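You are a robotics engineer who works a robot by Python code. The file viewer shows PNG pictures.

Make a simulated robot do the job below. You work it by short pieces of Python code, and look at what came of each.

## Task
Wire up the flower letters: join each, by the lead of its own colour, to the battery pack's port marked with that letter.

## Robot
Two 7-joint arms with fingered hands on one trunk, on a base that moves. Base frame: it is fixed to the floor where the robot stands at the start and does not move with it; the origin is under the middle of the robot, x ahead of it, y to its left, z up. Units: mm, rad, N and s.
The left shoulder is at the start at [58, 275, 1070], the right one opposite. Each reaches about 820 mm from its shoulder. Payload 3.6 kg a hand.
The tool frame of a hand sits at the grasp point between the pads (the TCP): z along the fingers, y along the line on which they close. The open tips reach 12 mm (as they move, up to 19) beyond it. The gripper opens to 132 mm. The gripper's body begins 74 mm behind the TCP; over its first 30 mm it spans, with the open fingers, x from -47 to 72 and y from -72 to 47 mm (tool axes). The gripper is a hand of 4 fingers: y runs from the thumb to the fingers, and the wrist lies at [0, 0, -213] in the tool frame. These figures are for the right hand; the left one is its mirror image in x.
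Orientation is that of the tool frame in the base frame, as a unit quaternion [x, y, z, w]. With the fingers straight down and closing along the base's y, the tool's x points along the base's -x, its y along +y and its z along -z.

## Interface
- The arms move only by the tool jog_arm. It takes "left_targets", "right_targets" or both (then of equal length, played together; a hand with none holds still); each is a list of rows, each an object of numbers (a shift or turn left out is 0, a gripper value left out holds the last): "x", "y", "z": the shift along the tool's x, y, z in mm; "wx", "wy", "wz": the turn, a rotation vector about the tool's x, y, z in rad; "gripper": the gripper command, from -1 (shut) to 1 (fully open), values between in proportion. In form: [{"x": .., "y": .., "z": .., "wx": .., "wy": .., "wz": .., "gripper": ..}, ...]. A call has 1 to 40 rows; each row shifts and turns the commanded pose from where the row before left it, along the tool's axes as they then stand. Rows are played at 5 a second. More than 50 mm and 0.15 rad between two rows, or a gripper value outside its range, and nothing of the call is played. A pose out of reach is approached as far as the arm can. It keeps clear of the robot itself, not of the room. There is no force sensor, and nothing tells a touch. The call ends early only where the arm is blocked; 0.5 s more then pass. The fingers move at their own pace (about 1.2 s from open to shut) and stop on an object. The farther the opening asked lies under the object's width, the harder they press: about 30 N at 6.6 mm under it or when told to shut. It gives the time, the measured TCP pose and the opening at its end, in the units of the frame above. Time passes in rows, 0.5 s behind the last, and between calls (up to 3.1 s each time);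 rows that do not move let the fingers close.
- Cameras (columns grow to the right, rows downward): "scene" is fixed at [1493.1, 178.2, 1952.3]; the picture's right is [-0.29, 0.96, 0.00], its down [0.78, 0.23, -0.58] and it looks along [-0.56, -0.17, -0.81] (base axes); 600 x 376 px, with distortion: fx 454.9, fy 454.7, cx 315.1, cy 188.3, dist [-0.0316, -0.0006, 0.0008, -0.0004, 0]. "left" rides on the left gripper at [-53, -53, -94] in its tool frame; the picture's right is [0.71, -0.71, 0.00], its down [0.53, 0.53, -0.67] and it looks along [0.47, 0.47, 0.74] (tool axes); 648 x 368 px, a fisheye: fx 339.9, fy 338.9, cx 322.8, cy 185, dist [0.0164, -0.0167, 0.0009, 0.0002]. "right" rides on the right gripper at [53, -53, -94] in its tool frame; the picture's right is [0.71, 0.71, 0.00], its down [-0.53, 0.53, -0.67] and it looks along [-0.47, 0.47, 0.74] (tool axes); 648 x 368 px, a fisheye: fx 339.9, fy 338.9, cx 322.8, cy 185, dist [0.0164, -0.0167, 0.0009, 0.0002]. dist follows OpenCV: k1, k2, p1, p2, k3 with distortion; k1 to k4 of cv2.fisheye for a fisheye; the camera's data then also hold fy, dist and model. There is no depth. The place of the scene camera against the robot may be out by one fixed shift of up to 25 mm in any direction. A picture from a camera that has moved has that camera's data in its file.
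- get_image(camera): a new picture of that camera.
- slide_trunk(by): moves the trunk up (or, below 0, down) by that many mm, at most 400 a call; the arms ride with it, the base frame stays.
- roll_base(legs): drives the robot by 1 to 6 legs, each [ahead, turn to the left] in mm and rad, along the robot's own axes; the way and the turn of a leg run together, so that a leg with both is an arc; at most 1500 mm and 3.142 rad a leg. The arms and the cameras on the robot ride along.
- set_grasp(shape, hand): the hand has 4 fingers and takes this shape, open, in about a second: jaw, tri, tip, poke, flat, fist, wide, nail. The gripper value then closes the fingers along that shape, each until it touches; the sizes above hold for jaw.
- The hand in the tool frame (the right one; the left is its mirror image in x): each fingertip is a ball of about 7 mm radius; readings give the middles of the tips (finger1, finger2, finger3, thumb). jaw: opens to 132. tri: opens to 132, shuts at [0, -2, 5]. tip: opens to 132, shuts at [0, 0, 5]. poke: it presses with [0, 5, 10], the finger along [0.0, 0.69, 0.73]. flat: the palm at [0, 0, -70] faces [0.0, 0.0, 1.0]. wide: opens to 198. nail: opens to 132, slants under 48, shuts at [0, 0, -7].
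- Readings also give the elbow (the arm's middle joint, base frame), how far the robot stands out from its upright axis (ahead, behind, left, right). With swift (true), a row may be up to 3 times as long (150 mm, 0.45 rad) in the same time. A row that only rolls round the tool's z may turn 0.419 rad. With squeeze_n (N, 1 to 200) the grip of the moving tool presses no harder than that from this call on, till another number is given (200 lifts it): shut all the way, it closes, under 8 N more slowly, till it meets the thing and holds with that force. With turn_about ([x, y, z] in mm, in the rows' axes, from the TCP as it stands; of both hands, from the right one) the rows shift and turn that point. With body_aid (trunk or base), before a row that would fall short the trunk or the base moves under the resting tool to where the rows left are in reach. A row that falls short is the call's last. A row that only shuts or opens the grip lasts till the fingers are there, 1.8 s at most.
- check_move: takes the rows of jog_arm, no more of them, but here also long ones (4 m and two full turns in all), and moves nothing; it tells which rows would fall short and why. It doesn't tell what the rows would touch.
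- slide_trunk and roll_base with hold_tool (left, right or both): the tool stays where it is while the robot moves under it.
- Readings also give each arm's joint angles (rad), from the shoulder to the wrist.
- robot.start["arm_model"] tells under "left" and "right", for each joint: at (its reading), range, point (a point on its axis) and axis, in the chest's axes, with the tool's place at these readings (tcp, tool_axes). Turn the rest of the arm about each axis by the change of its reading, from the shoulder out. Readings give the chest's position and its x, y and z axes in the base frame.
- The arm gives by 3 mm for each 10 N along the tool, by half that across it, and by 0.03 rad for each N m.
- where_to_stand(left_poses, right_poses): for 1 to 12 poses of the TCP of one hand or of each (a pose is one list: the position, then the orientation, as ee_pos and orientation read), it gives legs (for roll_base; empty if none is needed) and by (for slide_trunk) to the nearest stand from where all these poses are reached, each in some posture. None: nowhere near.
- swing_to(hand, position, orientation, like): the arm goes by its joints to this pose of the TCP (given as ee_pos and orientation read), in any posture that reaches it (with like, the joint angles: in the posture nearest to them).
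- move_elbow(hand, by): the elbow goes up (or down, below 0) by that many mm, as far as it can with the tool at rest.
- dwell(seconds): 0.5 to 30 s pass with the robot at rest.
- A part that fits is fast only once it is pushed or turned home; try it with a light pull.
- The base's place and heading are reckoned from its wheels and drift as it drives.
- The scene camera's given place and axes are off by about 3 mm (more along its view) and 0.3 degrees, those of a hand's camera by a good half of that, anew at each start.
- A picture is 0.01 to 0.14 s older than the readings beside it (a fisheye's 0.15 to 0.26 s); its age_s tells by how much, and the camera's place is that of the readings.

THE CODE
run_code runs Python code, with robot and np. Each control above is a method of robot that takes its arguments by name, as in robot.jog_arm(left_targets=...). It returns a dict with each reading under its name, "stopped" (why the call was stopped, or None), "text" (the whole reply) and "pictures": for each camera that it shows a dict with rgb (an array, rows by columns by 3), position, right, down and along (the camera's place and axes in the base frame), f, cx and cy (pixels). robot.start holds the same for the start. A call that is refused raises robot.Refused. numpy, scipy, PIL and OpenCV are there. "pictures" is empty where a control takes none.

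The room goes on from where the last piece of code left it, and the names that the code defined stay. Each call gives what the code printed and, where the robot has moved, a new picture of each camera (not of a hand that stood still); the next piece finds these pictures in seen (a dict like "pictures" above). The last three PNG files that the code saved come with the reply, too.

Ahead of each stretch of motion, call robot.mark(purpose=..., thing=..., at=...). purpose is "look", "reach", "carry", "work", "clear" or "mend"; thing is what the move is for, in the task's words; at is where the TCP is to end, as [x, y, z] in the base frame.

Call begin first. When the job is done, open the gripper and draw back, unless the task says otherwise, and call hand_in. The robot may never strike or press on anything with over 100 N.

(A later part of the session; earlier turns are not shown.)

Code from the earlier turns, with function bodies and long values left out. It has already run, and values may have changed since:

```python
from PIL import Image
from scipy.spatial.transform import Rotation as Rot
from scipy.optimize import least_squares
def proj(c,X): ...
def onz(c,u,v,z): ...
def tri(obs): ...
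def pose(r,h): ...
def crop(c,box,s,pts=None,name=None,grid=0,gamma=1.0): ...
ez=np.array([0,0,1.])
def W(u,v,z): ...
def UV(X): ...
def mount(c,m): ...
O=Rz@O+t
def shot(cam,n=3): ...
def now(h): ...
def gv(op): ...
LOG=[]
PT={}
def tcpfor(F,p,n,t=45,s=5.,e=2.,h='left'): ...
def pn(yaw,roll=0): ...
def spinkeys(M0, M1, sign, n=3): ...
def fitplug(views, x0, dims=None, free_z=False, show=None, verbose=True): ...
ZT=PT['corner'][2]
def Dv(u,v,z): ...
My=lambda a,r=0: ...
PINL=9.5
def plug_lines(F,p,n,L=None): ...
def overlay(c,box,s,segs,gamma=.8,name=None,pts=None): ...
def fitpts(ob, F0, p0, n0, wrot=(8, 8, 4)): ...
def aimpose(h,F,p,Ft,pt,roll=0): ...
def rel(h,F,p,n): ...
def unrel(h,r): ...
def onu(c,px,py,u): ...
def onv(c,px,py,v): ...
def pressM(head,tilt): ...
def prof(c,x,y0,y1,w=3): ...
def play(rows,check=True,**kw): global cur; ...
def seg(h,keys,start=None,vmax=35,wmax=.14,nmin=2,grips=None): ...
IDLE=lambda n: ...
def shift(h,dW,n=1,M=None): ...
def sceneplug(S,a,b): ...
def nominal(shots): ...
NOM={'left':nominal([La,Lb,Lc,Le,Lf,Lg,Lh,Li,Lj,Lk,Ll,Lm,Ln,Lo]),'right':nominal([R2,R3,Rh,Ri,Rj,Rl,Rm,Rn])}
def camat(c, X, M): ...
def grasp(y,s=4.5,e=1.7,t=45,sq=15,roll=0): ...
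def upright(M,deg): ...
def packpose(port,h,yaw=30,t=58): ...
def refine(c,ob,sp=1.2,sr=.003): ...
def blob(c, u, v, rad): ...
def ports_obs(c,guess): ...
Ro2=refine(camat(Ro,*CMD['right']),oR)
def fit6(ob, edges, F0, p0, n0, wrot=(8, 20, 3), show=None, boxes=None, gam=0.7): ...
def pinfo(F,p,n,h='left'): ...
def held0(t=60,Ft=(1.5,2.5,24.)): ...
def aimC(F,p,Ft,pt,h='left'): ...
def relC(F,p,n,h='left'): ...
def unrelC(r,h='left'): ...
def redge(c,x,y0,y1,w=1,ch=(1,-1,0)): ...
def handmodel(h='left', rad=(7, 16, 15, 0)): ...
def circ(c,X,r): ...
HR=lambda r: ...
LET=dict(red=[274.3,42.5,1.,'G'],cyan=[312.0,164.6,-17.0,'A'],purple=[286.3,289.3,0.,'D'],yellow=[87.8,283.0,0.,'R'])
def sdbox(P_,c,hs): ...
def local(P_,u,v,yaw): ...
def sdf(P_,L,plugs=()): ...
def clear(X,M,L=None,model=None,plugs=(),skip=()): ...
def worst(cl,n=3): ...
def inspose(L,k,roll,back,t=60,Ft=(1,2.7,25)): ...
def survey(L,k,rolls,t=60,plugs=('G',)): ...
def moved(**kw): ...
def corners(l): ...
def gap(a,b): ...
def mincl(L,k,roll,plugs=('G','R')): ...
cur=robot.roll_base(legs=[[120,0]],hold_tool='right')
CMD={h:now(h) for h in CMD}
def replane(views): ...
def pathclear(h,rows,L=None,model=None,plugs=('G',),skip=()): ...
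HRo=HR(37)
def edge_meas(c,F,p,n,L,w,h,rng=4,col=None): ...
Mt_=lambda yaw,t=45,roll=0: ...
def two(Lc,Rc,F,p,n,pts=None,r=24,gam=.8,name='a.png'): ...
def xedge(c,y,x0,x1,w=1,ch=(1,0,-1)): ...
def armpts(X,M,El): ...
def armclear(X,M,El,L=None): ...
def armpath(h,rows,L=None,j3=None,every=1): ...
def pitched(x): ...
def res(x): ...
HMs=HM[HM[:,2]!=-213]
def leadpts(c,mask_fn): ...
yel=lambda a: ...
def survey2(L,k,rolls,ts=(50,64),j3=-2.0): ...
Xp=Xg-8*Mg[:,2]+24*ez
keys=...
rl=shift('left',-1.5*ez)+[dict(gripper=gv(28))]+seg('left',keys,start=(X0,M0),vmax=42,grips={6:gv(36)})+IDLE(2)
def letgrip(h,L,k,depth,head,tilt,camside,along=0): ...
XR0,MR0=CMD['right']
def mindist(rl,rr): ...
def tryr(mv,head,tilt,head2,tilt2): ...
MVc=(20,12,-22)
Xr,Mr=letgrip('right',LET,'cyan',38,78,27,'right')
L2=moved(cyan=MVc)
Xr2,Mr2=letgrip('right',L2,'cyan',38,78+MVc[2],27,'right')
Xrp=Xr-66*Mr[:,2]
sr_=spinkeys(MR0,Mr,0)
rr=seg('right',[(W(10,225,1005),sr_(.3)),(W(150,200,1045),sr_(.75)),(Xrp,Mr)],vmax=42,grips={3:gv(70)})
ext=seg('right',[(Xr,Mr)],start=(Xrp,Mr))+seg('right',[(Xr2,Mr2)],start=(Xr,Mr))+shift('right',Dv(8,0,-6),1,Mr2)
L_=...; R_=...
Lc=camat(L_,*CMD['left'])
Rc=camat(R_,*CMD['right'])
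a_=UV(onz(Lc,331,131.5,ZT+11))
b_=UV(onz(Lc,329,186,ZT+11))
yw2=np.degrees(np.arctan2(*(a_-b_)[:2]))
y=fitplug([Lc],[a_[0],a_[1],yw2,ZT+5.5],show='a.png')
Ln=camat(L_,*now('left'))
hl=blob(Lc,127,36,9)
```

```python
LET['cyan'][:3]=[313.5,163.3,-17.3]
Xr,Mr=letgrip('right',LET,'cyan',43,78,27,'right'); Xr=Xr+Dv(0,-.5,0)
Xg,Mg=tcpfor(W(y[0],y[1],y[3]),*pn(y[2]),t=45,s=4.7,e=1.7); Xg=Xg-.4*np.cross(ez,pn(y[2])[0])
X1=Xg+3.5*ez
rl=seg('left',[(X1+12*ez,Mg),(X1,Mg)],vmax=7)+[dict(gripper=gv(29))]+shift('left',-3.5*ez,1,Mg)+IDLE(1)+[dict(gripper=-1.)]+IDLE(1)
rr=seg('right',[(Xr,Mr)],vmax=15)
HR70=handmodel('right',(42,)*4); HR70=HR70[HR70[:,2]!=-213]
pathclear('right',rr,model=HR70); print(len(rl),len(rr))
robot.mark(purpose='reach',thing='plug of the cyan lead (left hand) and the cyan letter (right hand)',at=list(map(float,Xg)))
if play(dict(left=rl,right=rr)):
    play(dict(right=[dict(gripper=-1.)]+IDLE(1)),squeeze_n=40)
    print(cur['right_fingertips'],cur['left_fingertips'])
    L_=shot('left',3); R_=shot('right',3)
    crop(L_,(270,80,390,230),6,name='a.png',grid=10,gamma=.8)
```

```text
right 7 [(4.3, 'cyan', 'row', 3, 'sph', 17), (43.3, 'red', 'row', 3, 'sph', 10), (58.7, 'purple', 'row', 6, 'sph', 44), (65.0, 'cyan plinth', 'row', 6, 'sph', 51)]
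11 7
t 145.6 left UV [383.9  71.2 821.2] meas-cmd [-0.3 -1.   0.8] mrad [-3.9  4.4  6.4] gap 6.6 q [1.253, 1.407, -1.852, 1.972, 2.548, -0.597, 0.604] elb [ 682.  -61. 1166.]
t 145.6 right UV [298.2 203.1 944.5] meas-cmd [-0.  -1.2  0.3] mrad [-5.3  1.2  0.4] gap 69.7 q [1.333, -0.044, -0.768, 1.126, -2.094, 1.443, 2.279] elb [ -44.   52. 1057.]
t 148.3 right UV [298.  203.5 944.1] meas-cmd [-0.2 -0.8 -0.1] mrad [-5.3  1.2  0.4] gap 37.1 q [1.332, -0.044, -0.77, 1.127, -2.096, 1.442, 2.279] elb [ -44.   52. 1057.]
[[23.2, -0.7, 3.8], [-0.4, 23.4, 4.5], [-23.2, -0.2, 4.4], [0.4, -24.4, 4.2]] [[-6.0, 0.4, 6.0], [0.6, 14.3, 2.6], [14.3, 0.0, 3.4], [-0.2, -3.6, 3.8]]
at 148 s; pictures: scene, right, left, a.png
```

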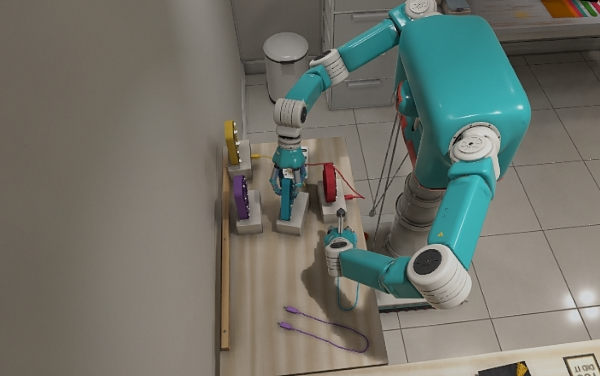

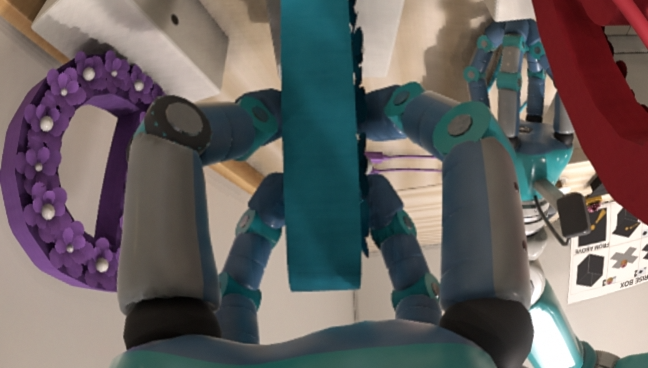

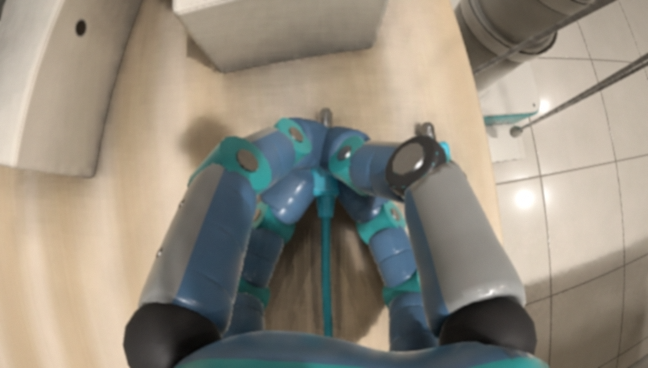

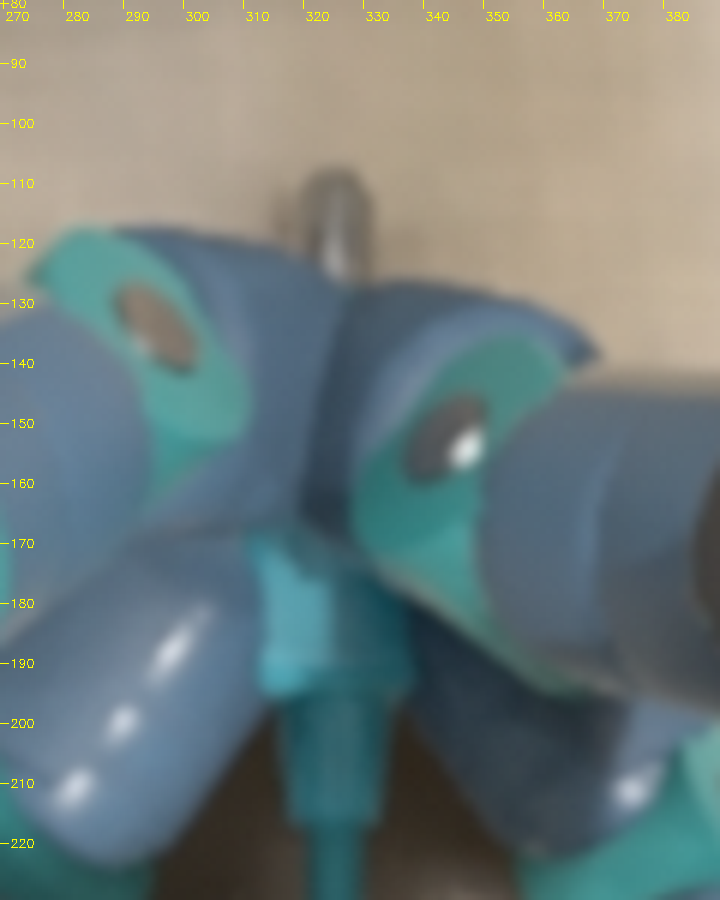

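```python
def rigid(X,M,La,Lb,k):
    ua,va,ya,_=La[k]; ub,vb,yb,_=Lb[k]; R=np.c_[pn(yb)[0],np.cross(ez,pn(yb)[0]),ez]@np.c_[pn(ya)[0],np.cross(ez,pn(ya)[0]),ez].T
    return W(ub,vb,ZT)+R@(X-W(ua,va,ZT)),R@M
LET0={k:list(v) for k,v in LET.items()}; XRa,MRa=CMD['right']
L2=moved(cyan=MVc); Xr2,Mr2=rigid(XRa,MRa,LET,L2,'cyan')
rr=shift('right',7*ez,2)+seg('right',[(Xr2+7*ez,Mr2)],start=(XRa+7*ez,MRa),vmax=10,wmax=.08)+shift('right',-8*ez,3,Mr2)
Xa,Ma=inspose(L2,'cyan',6,38,55,Ft=(1,0,23)); Xa=Xa+22*ez
X0,M0=CMD['left']
rl=seg('left',[(X0+Dv(4,0,22),M0),(W(398,100,872),spinkeys(M0,Ma,0)(.55)),(Xa,Ma)],vmax=20,wmax=.11)+IDLE(2)
pathclear('left',rl,L=L2,model=HMs); armpath('left',rl,L2); mindist(rl,rr); print(len(rl),len(rr),L2['cyan'],UV(Xa))
robot.mark(purpose='carry',thing='cyan plug to the cyan letter, which the right hand turns to face it',at=list(map(float,Xa)))
if play(dict(left=rl,right=rr)):
    LET=L2
    L_=shot('left',5); R_=shot('right',5); S=shot('scene',5)
    print(cur['right_fingertips'],cur['left_fingertips'])
    Image.fromarray(np.hstack([crop(L_,(260,40,390,230),5,gamma=.8,grid=10),crop(R_,(380,0,530,190),5,gamma=.8,grid=10)])).save('a.png')
    crop(S,(220,130,400,330),4,name='b.png',gamma=.8)
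```

```text
left 15 [(9.5, 'table', 'row', 0, 'sph', 17), (35.3, 'red plinth', 'row', 0, 'sph', 0), (43.5, 'red', 'row', 12, 'sph', 61), (44.9, 'cyan plinth', 'row', 12, 'sph', 0)]
arm [(121.6, 'table', 0), (135.7, 'table', 1)] q min [ 1.2  1.4 -1.9  2.   1.8 -0.6  0.6] max [ 1.3  1.6 -1.9  2.3  2.9  0.3  1.9]
hands apart [101, 100, 98, 95, 93, 91, 90, 89, 86, 77, 65, 57, 53, 53, 53]
15 12 [np.float64(344.7562009514171), np.float64(181.36083975750577), -39.3, 'A'] [382.2 139.  874.2]
t 151.8 left UV [383.3 138.7 872.2] meas-cmd [ 1.1 -0.3 -2. ] mrad [-1.8 -3.8 -1.6] gap 5.9 q [1.346, 1.517, -2.005, 2.323, 2.613, 0.368, 1.265] elb [ 694.  -89. 1188.]
t 151.8 right UV [314.3 212.9 943.3] meas-cmd [-0.9 -0.8  0.1] mrad [-2.9  3.  -0.2] gap 37.1 q [1.36, -0.113, -0.799, 1.101, -2.288, 1.435, 2.712] elb [ -21.   48. 1062.]
[[23.2, -0.7, 3.8], [-0.4, 23.4, 4.5], [-23.2, -0.2, 4.4], [0.2, -23.0, 4.5]] [[-6.9, 0.3, 5.8], [-0.2, 15.2, 4.1], [14.7, -0.5, 4.1], [-0.4, -3.6, 4.6]]
at 152 s; pictures: scene, right, left, a.png, b.png
```

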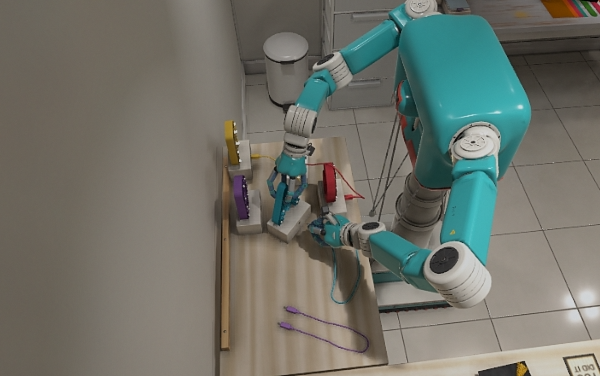

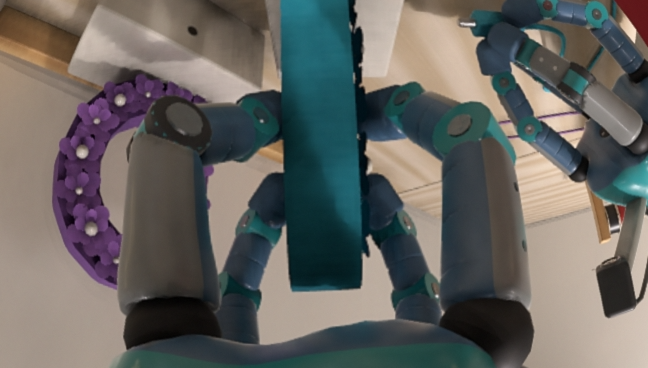

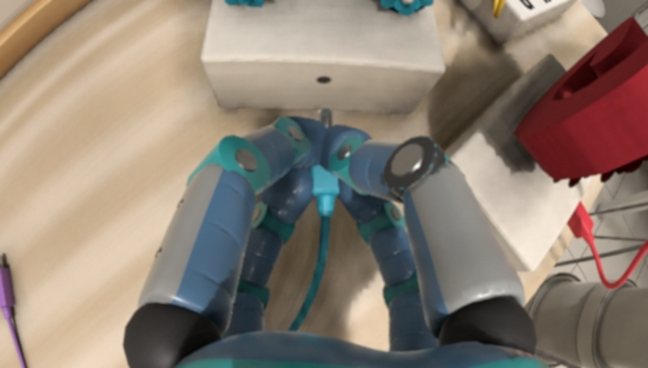

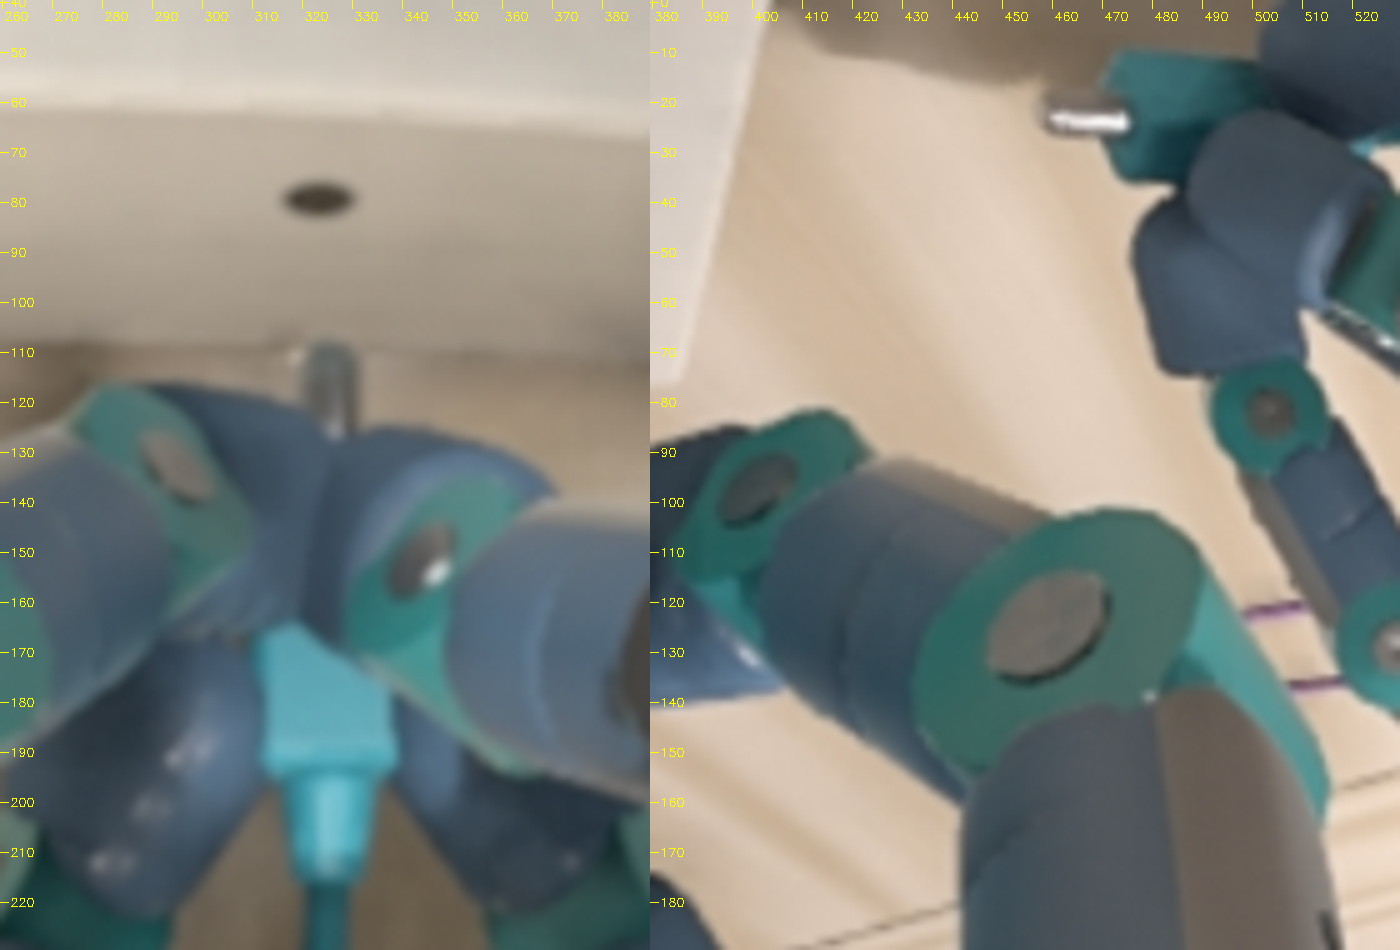

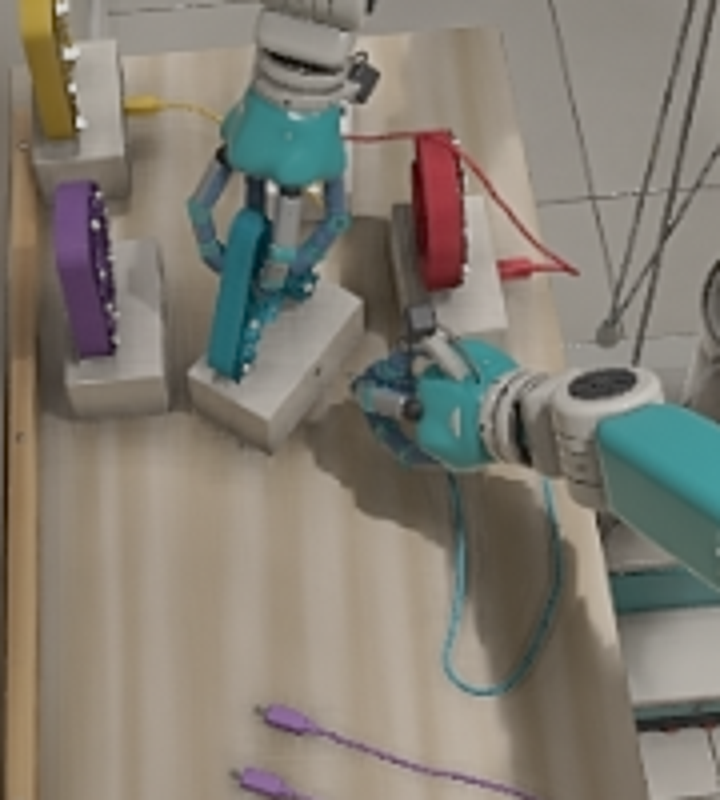

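```python
Lc=camat(L_,*CMD['left']); Rc=camat(R_,*CMD['right'])
def plinthpts(l):
    u,v,yaw=l[:3]; p=pn(yaw)[0]; lf=np.cross(ez,p); o=W(u,v,ZT)
    return {'TL':o+59*lf+52.3*ez,'TR':o-59*lf+52.3*ez,'BL':o+59*lf,'BR':o-59*lf,'hole':o+38*ez,'TLb':o+59*lf+52.3*ez+67*p,'TRb':o-59*lf+52.3*ez+67*p}
def tiles(items,r=14,s=12,gam=.8,name='a.png',cols=4):
    ims=[]
    for c,q in items:
        x,y=int(round(q[0])),int(round(q[1])); ims.append(crop(c,(x-r,y-r,x+r,y+r),s,pts=np.array([q]),grid=5,gamma=gam))
    while len(ims)%cols: ims.append(ims[0]*0)
    Image.fromarray(np.vstack([np.hstack(ims[i:i+cols]) for i in range(0,len(ims),cols)])).save(name)
pp=plinthpts(LET['cyan']); pq=plinthpts(LET['purple'])
items=[(Lc,proj(Lc,pp[k])[0]) for k in ('TL','TR','BL','BR','hole')]+[(Rc,proj(Rc,pp['TL'])[0]),(Rc,proj(Rc,pp['TLb'])[0]),(Rc,proj(Rc,pq['hole'])[0]),(Lc,(295,133)),(Rc,(503,81)),(Lc,(246,160)),(Rc,(529,129))]
print([np.round(q,1) for c,q in items]); tiles(items)
```

```text
[array([201. ,  60.2]), array([442.3,  74.8]), array([219.4, 107.6]), array([408.6, 116.2]), array([322.6,  78.2]), array([383.6,  74.8]), array([278.7,  78.1]), array([185.3,  31.6]), array([295, 133]), array([503,  81]), array([246, 160]), array([529, 129])]
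at 152 s; pictures: a.png
```

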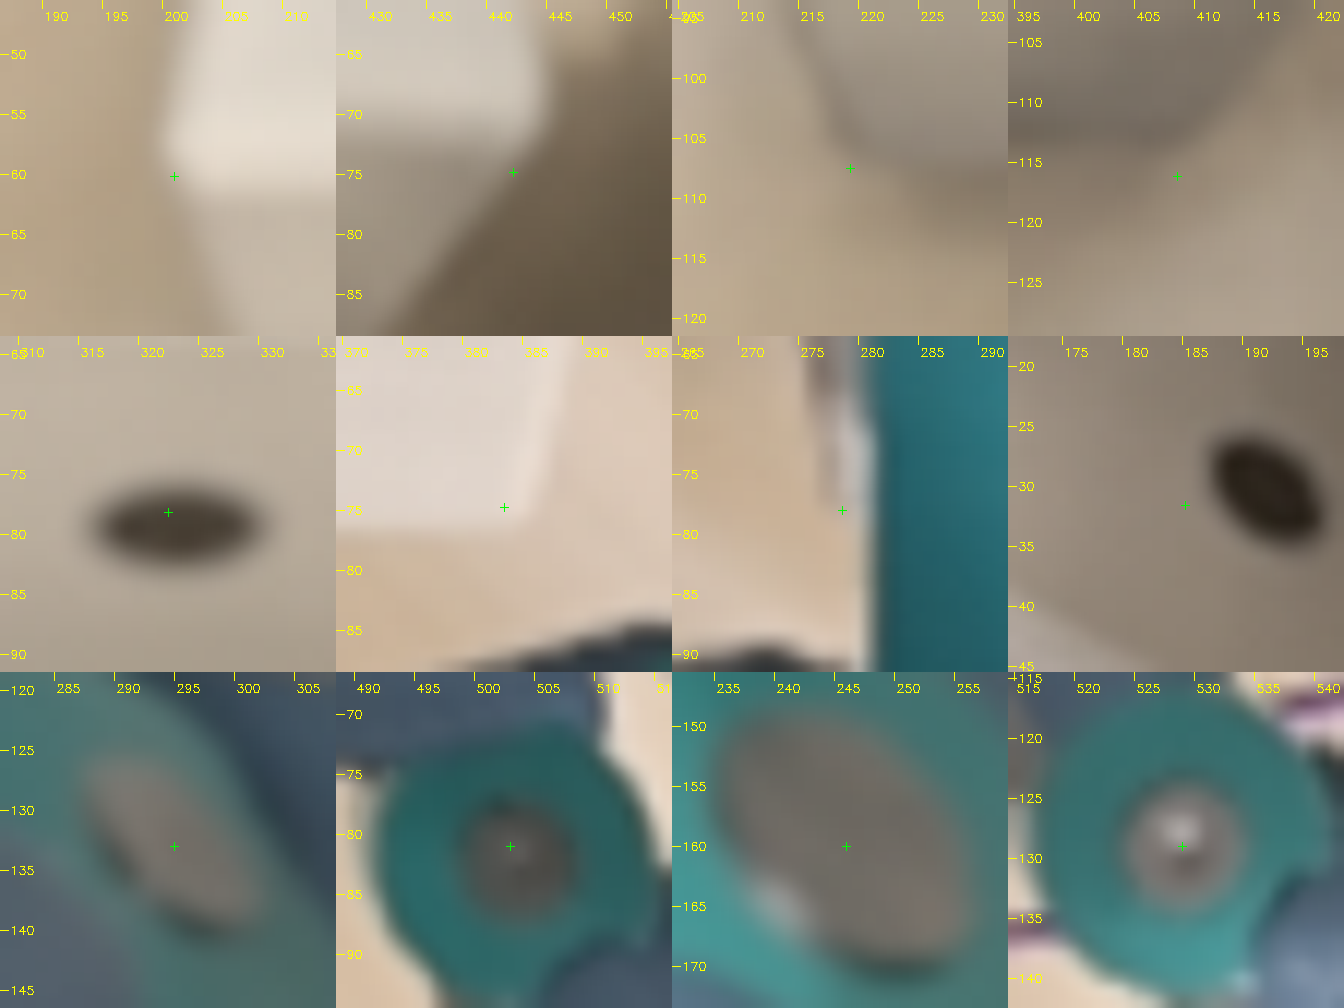

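```python
hl=blob(Lc,323,79,10); print(hl)
for x in (230,280,323,370,410): print(x,[int(v) for v in Lc['rgb'][52:76,x-2:x+3].mean((1,2))])
for x in (240,280,370,400): print(x,[int(v) for v in Lc['rgb'][102:120,x-2:x+3].mean((1,2))])
def unp(x): return mount(Lc,x[:6]),mount(Rc,x[6:12]),plinthpts(np.array(LET['cyan'][:3])+x[12:15])
def res(x):
    l,r,pp=unp(x); o=[x[:3]/2,x[3:6]/.004,x[6:9]/2.5,x[9:12]/.004,x[12:14]/3,[x[14]/3]]
    for k,q,s in [('TL',(200,59),1.),('TR',(445,69.5),1.),('BL',(218.5,106.5),1.2),('BR',(410.5,113),1.2)]: o.append((proj(l,pp[k])[0]-q)/s)
    o.append((proj(l,pp['hole']+x[15]*ez)[0]-hl)/.3); o.append([x[15]/2])
    o.append((proj(r,pp['TL'])[0]-(385.3,76.4))/.5); o.append([(proj(r,pp['TLb'])[0][0]-277)/1])
    o.append((proj(r,W(*PT['pport']))[0]-(192,30.4))/2)
    for i,(a,b) in enumerate([((294.7,132.3),(503.5,81.8)),((245.3,159.3),(529.2,129.2))]):
        P_=x[16+3*i:19+3*i]; o+=[(proj(l,P_)[0]-a)/.8,(proj(r,P_)[0]-b)/.6]
    return np.concatenate(o)
c1=tri([(Lc,294.7,132.3),(Rc,503.5,81.8)]); c2=tri([(Lc,245.3,159.3),(Rc,529.2,129.2)]); print(c1[1],c2[1])
ff=least_squares(res,np.r_[np.zeros(16),c1[0],c2[0]],x_scale='jac'); x=ff.x; print(x[:3],x[3:6]*1e3,x[6:9],x[9:12]*1e3,x[12:16]); print(ff.fun[15:].round(1))
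Lr,Rr,pp=unp(x); port=pp['hole']+x[15]*ez; print('port',UV(port),'cam shift',UV(O+Lr['position']-Lc['position']))
ob=[(Lr,(PINL,0,0),325.3,109.5,(.5,1.2)),(Lr,(-25.5,0,5.3),325.3,189.5,.8),(Lr,(-34.5,0,0),325,215.5,.7),(Rr,(PINL+.7,0,0),457.3,21.8,.6),(Rr,(0,0,0),473.5,23,(1,.6))]
ob=[(c,q,u,v,np.array(s)) for c,q,u,v,s in ob]
ed=[(Rr,478,9.8,.5),(Rr,500,12,.5),(Rr,478,36,.7)]
F,p,n=fit6(ob,ed,*held0(52,(1,0,22)),show=[Lr,Rr]); pinfo(F,p,n)
```

```text
[323.3  79.5]
230 [202, 204, 206, 208, 210, 209, 206, 199, 191, 180, 170, 166, 166, 166, 167, 168, 168, 168, 169, 169, 168, 167, 165, 163]
280 [194, 197, 201, 202, 204, 205, 204, 201, 194, 182, 170, 164, 163, 163, 164, 164, 164, 164, 163, 163, 162, 161, 161, 160]
323 [188, 190, 192, 195, 198, 201, 203, 201, 195, 190, 184, 173, 163, 159, 159, 159, 159, 159, 159, 159, 159, 158, 155, 141]
370 [178, 181, 183, 184, 185, 186, 189, 193, 196, 198, 195, 187, 179, 171, 163, 156, 153, 152, 153, 153, 153, 152, 150, 149]
410 [176, 177, 178, 178, 178, 179, 179, 180, 180, 181, 184, 187, 188, 188, 185, 182, 178, 168, 156, 147, 145, 144, 144, 143]
240 [119, 113, 108, 105, 100, 96, 99, 107, 112, 114, 115, 117, 118, 119, 121, 122, 123, 123]
280 [127, 124, 121, 118, 116, 108, 96, 85, 81, 80, 81, 82, 83, 82, 81, 82, 84, 82]
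370 [124, 123, 123, 122, 122, 122, 120, 117, 112, 107, 104, 104, 104, 106, 109, 111, 112, 114]
400 [106, 104, 102, 100, 99, 97, 95, 91, 89, 87, 84, 86, 91, 97, 99, 101, 103, 105]
[0.2, 0.2] [0.0, 0.0]
[-0.  -2.6  3.1] [0.5 0.1 1.9] [-2.8 -1.5  1.2] [ 0.8 -0.9 -3.2] [-2.9  2.3  0.9 -3.9]
[ 0.7 -0.2 -0.3  0.9  0.7  0.4 -0.1 -0.  -0.3 -0.4 -1.9 -0.8 -0.2  2.2 -2.   0.8  0.1  0.1 -0.2  0.1 -0.1 -0.1  0.2 -0.2]
port [341.8 183.6 834.6] cam shift [-2.2  2.4 -2.5]
res [ 0.6 -1.2 -0.1  0.9  0.4  1.8 -2.5 -0.7 -0.2  0.1 -1.4  0.5  3.  -0.3  0.1 -0. ] sd [0.1 0.2 0.2 2.3 1.1 0.4]
F [367.9 154.6 861. ] tip [361.9 162.  861.1] dir [-63.4  77.3   1.2] | in hand t 54.3 yaw -0.1 F tool [-1.  -0.6 24.9]
at 152 s; pictures: a.png
```

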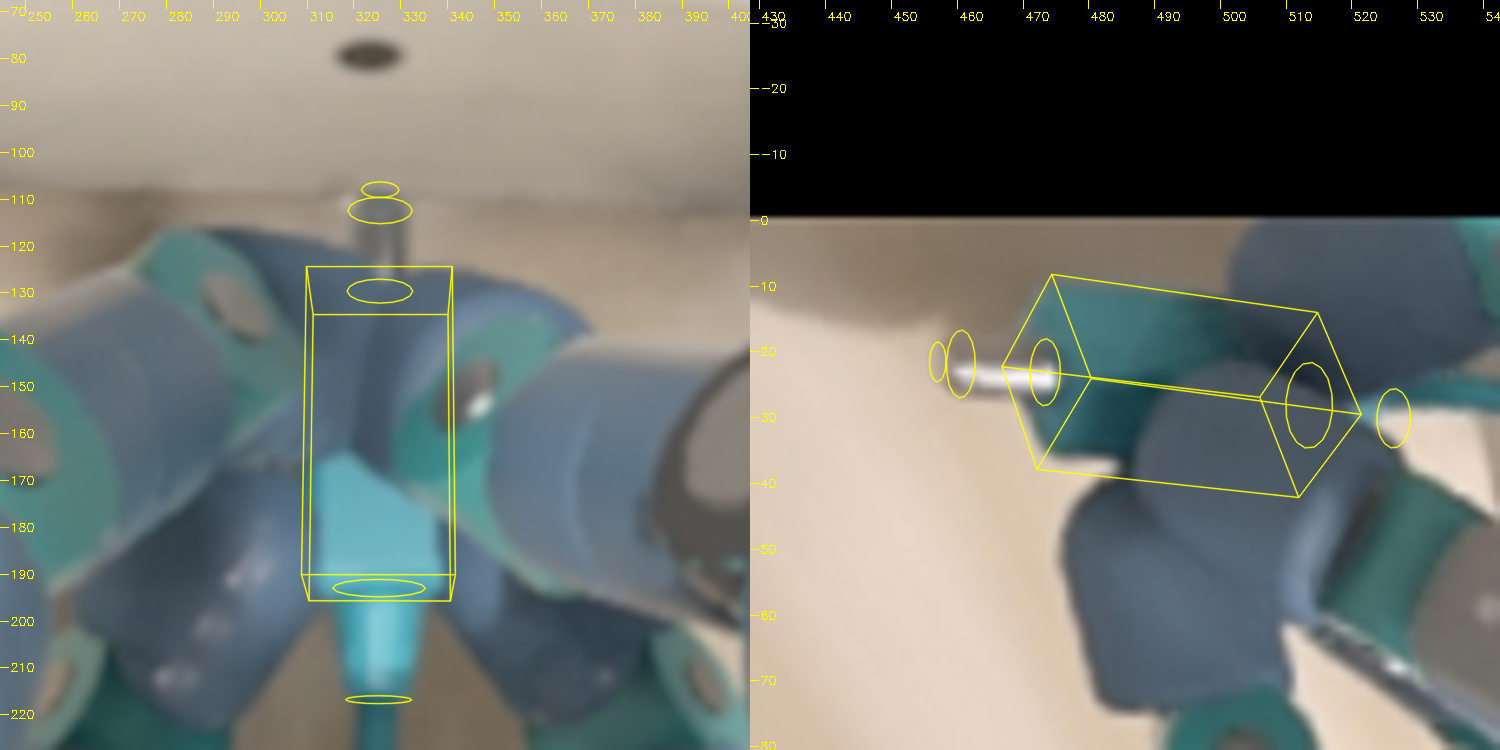

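```python
def res(x):
    l,r,pp=unp(x); o=[x[:3]/2,x[3:6]/.004,x[6:9]/2.5,x[9:12]/.004,x[12:14]/3,[x[14]/3]]
    for k,q,s in [('TL',(199,60.5),(.8,1.5)),('TR',(446,71),(.8,1.5)),('BL',(218,108.5),(2,2)),('BR',(411,115),(2,2))]: o.append((proj(l,pp[k])[0]-q)/np.array(s))
    o.append((proj(l,pp['hole']+x[15]*ez)[0]-hl)/.3); o.append([x[15]/.3])
    o.append((proj(r,pp['TL'])[0]-(385.8,76.8))/.7); o.append([(proj(r,pp['TLb'])[0][0]-277)/1.5])
    for i,(a,b) in enumerate([((294.7,132.3),(503.5,81.8)),((245.3,159.3),(529.2,129.2))]):
        P_=x[16+3*i:19+3*i]; o+=[(proj(l,P_)[0]-a)/.8,(proj(r,P_)[0]-b)/.6]
    return np.concatenate(o)
ff=least_squares(res,np.r_[np.zeros(16),c1[0],c2[0]],x_scale='jac'); x=ff.x; print(x[:3],x[3:6]*1e3,x[6:9],x[9:12]*1e3,x[12:16]); print(ff.fun[15:].round(1))
Lr,Rr,pp=unp(x); port=pp['hole']+x[15]*ez; print('port',UV(port),'cam shift',UV(O+Lr['position']-Lc['position']))
ob=[(Lr,(PINL,0,0),325.3,109,(.5,1.2)),(Lr,(-25.5,0,5.3),325.3,189.5,1.5),(Lr,(-34.5,0,0),325,215.5,1.2),(Rr,(PINL+.7,0,0),457.3,21.8,.6),(Rr,(0,0,0),473.5,23,(1,.6)),(Rr,(-34.5,0,0),527,27,(4,1))]
ob=[(c,q,u,v,np.array(s)) for c,q,u,v,s in ob]
ed=[(Rr,478,8.8,.5),(Rr,500,11,.5),(Rr,478,37,.7)]
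F,p,n=fit6(ob,ed,*held0(52,(1,0,22)),show=[Lr,Rr]); pinfo(F,p,n)
X,M=CMD['left']; dX=Lr['position']-Lc['position']
print([round(float((F-(X+dX+M@np.array(tp)))@p-7.4),1) for tp in cur['left_fingertips']],[round(float(((X+dX+M@np.array(tp))-F)@n),1) for tp in cur['left_fingertips']])
yawc=LET['cyan'][2]+x[14]; pt=pn(yawc)[0]; print(yawc)
Xa,Ma=aimC(F,p,port-(PINL+1+3.5)*pt,pt); Xb,Mb=aimC(F,p,port,pt)
print(worst(clear(Xa,Ma,model=HMs)),worst(clear(Xb,Mb,model=HMs)))
play(dict(left=seg('left',[(Xa,Ma),(Xb+8*pt,Mb)],vmax=10)),check='only')
```

```text
[ 0.6 -0.4  3.2] [ 0.2 -0.9  1. ] [ 1.  -2.6  3.1] [1.2 0.5 0.2] [-0.1 -1.3  0.7 -0.3]
[ 0.1  1.  -0.9  2.2  0.2  0.7 -0.2  0.7  0.2 -0.9 -0.9 -0.3 -0.4  1.3  0.2  0.2 -0.3  0.2 -0.1 -0.1  0.1 -0.1]
port [344.7 180.1 838.1] cam shift [-1.4  0.3 -2.9]
res [ 0.8 -0.9  0.1  2.1  0.4  2.7 -2.7  0.3 -0.2 -0.1 -0.2  0.8 -0.4 -0.2  1.4 -0.3 -0.  -0. ] sd [0.2 0.2 0.2 2.7 0.9 0.6]
F [369.5 152.1 861.7] tip [363.5 159.5 862.2] dir [-62.8  77.6   5.5] | in hand t 51.8 yaw -0.0 F tool [ 0.1 -0.2 22.1]
[1.6, 12.4, 12.0, 3.7] [10.7, -0.1, -0.0, 9.9]
-38.61685367901366
[(16.5, 'cyan plinth', 0), (24.0, 'red plinth', 41), (30.2, 'table', 22)] [(2.5, 'cyan plinth', 0), (16.7, 'red plinth', 44), (30.2, 'table', 22)]
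ok 8
at 152 s; pictures: scene, a.png
```

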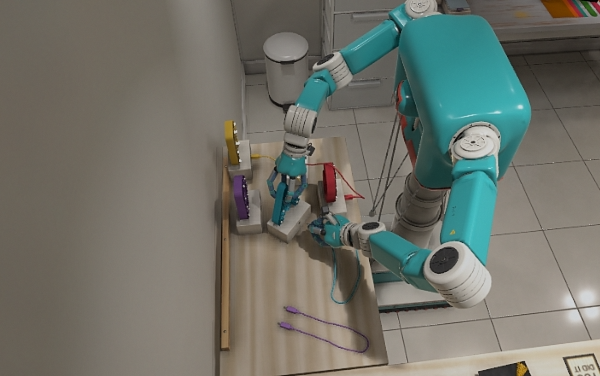

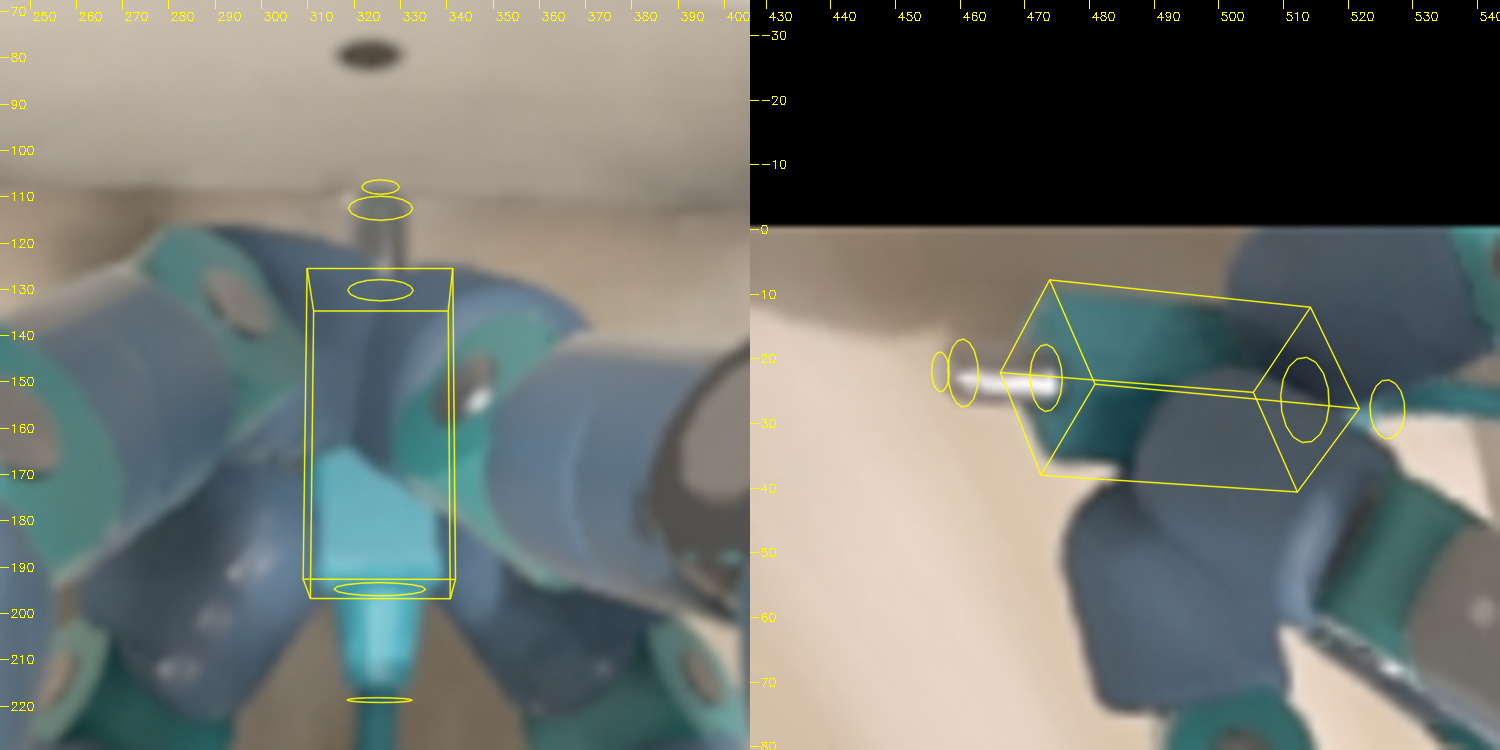

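```python
e_=[l for l in LOG if abs(l['time']-131.8)<.05][0]
Lold=camat(L_,*pose(e_,'left')); Rold=mount(camat(R_,XR0,MR0),np.array([-.3,.4,.3,-.0006,-.0005,0]))
Lold=refine(Lold,[(W(*PT['D']),np.array([174,68.8])),(W(*PT['A']),np.array([250,89.6])),(W(*PT['R']),np.array([316.3,110.3]))],sp=2,sr=.004)
cap=tri([(Lold,293.5,133),(Rold,431.3,128.7)]); print(cap[1],'cap depth at pack',np.linalg.norm(cap[0]-Lold['position']))
Fy=W(139.3,175.6,852.2); print('yellow F depth',np.linalg.norm(Fy-Lold['position']))
e_=[l for l in LOG if abs(l['time']-108.7)<.05][0]
Lo2=camat(L_,W(89,268,872),Mt_(0,50)); Ro2=mount(camat(R_,XR0,MR0),np.array([-.5,.6,.5,-.0009,-.0007,.0001]))
cap2=tri([(Lo2,296,134.5),(Ro2,303.5,130)]); print(cap2[1],'cap depth at yellow',np.linalg.norm(cap2[0]-Lo2['position']),'F depth',np.linalg.norm(W(86.2,286.6,858.1)-Lo2['position']))
print('now cap',np.linalg.norm(x[16:19]-Lr['position']),'F',np.linalg.norm(F-Lr['position']))
```

```text
Traceback (most recent call last):
  File "code117", line 2, in <module>
    Lold=camat(L_,*pose(e_,'left')); Rold=mount(camat(R_,XR0,MR0),np.array([-.3,.4,.3,-.0006,-.0005,0]))
  File "code51", line 11, in camat
    h=c['cam']; d=dict(c['raw']); d['position']=X+M@NOM[h][0]; d['right'],d['down'],d['along']=(M@NOM[h][1]).T
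                                                  ~^~~~~~~~~~
ValueError: matmul: Input operand 0 does not have enough dimensions (has 0, gufunc core with signature (n?,k),(k,m?)->(n?,m?) requires 1)
at 152 s; pictures: none, as the robot has not moved
```

```python
lp=lambda e,h:(np.array(e[h+'_ee_pos'],float),Rot.from_quat(e[h+'_orientation']).as_matrix())
e_=[l for l in LOG if abs(l['time']-131.8)<.05][0]
Lold=camat(L_,*lp(e_,'left')); Rold=mount(camat(R_,XR0,MR0),np.array([-.3,.4,.3,-.0006,-.0005,0]))
Lold=refine(Lold,[(W(*PT['D']),np.array([174,68.8])),(W(*PT['A']),np.array([250,89.6])),(W(*PT['R']),np.array([316.3,110.3]))],sp=2,sr=.004)
cap=tri([(Lold,293.5,133),(Rold,431.3,128.7)]); print(cap[1],'cap depth at pack',np.linalg.norm(cap[0]-Lold['position']))
Fy=W(139.3,175.6,852.2); print('yellow F depth',np.linalg.norm(Fy-Lold['position']))
Lo2=camat(L_,W(89,268,872),Mt_(0,50)); Ro2=mount(camat(R_,XR0,MR0),np.array([-.5,.6,.5,-.0009,-.0007,.0001]))
cap2=tri([(Lo2,296,134.5),(Ro2,303.5,130)]); print(cap2[1],'cap depth at yellow',np.linalg.norm(cap2[0]-Lo2['position']),'F depth',np.linalg.norm(W(86.2,286.6,858.1)-Lo2['position']))
print('now cap',np.linalg.norm(x[16:19]-Lr['position']),'F',np.linalg.norm(F-Lr['position']))
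X,M=CMD['left']; print(NOM['left'][0],M.T@(Lc['position']-X))
```

```text
refine [ 0.6 -2.1 -0.5] [-2.6 -2.   7. ] res px [ 0.1 -0.3 -0.2  0.1  0.   0.3]
[3.5, 3.5] cap depth at pack 110.15578427671878
yellow F depth 136.48252358437924
[6.1, 6.1] cap depth at yellow 112.39459927744613 F depth 136.7909712970161
now cap 101.15230762257364 F 133.3045289306041
[-53.  -53.2 -94.3] [-53.2 -51.3 -92.7]
at 152 s; pictures: none, as the robot has not moved
```

```python
rayF=(F-Lr['position'])/np.linalg.norm(F-Lr['position']); Fc=F+2.9*rayF; pc=p-.02*ez; pc/=np.linalg.norm(pc); nc=n-pc*(n@pc); nc/=np.linalg.norm(nc)
# plug in the camera's own axes
Rl=np.c_[Lr['right'],Lr['down'],Lr['along']]; INCAM=(Rl.T@(Fc-Lr['position']),Rl.T@pc,Rl.T@nc)
def fromcam(c): Rl=np.c_[c['right'],c['down'],c['along']]; return c['position']+Rl@INCAM[0],Rl@INCAM[1],Rl@INCAM[2]
Xa,Ma=aimC(Fc,pc,port-(PINL+1+3.5)*pt,pt)
rl=seg('left',[(Xa,Ma)],vmax=10,wmax=.06)+IDLE(2); rr=shift('right',-5*ez,3)
robot.mark(purpose='carry',thing='cyan plug to the cyan letter',at=list(map(float,Xa)))
play(dict(left=rl,right=rr))
L_=shot('left',6); R_=shot('right',4); S=shot('scene',8)
Lc=camat(L_,*CMD['left']); Lp=mount(Lc,x[:6])
tiles([(Lp,proj(Lp,pp[k])[0]) for k in ('TL','TR','BL','BR')],name='b.png')
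F,p,n=fromcam(Lp)
Image.fromarray(np.hstack([overlay(Lp,(290,70,360,140),11,plug_lines(F,p,n),.8,pts=proj(Lp,port)),crop(S,(290,210,325,245),22,grid=5,gamma=.8,pts=proj(S,np.array([port,F+10.5*p])))])).save('a.png')
```

```text
t 153.7 left UV [366.8 153.7 853.3] meas-cmd [ 0.2 -2.  -0.7] mrad [0.2 2.5 2.4] gap 5.9 q [1.375, 1.395, -2.032, 2.251, 2.7, 0.403, 1.25] elb [ 676.  -57. 1181.]
t 153.7 right UV [314.2 212.8 943.1] meas-cmd [-1.  -0.9  4.9] mrad [-1.5 -2.8 -0.7] gap 37.3 q [1.356, -0.112, -0.799, 1.105, -2.29, 1.429, 2.712] elb [ -23.   44. 1058.]
at 154 s; pictures: scene, left, b.png, a.png
```

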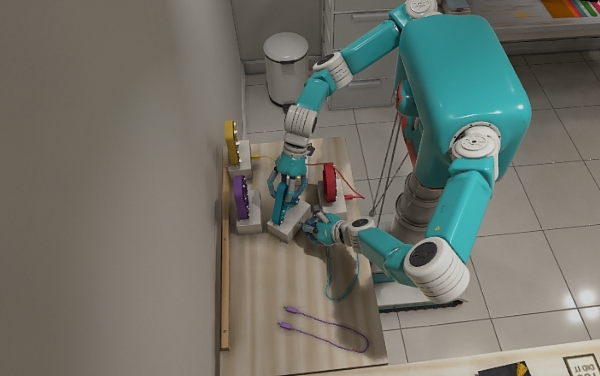

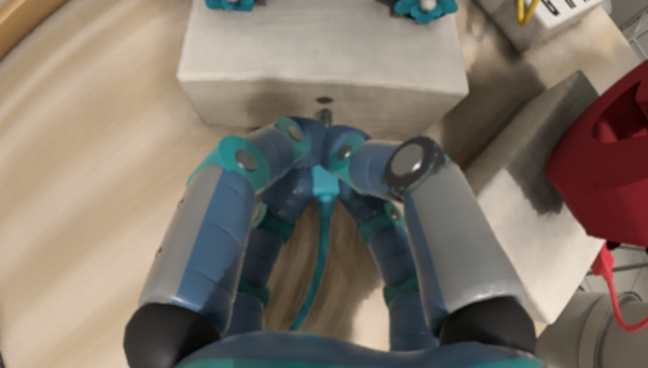

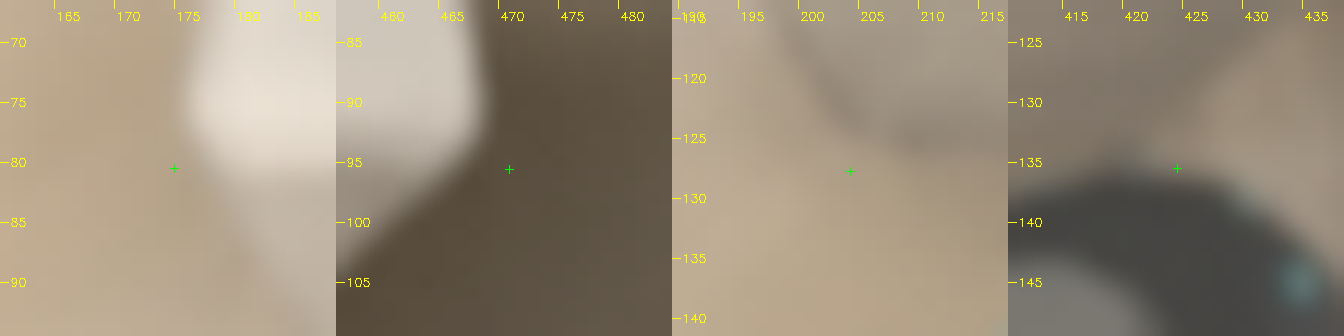

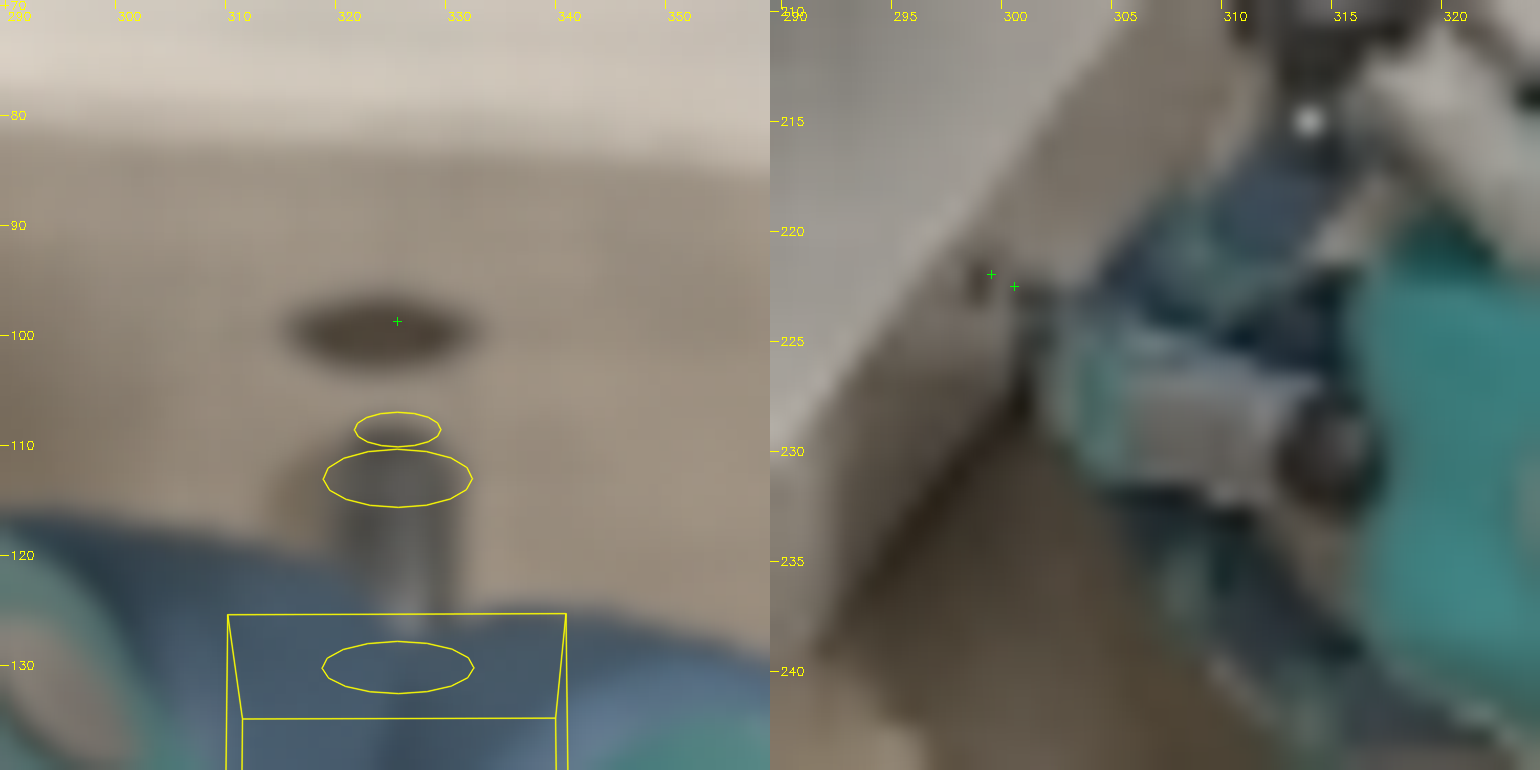

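```python
lf=np.cross(ez,pt)
robot.mark(purpose='work',thing='push the cyan plug into the cyan letter',at=list(map(float,CMD['left'][0]+13.5*pt)))
play(dict(left=shift('left',2*pt+.55*lf)+shift('left',5.5*pt,3)+IDLE(2)))
L_=shot('left',5); Lc=camat(L_,*CMD['left']); Lp=mount(Lc,x[:6]); F,p,n=fromcam(Lp)
Image.fromarray(np.hstack([overlay(Lp,(290,80,360,150),11,plug_lines(F,p,n),.8,pts=proj(Lp,port)),crop(Lp,(290,80,360,150),11,grid=5,gamma=.8)])).save('a.png')
```

```text
t 155.4 left UV [363.6 160.2 853.9] meas-cmd [ 1.3 -1.8 -0.1] mrad [0.2 2.5 2.4] gap 6.7 q [1.386, 1.374, -2.03, 2.234, 2.716, 0.403, 1.251] elb [ 677.  -52. 1178.]
at 156 s; pictures: scene, left, a.png
```

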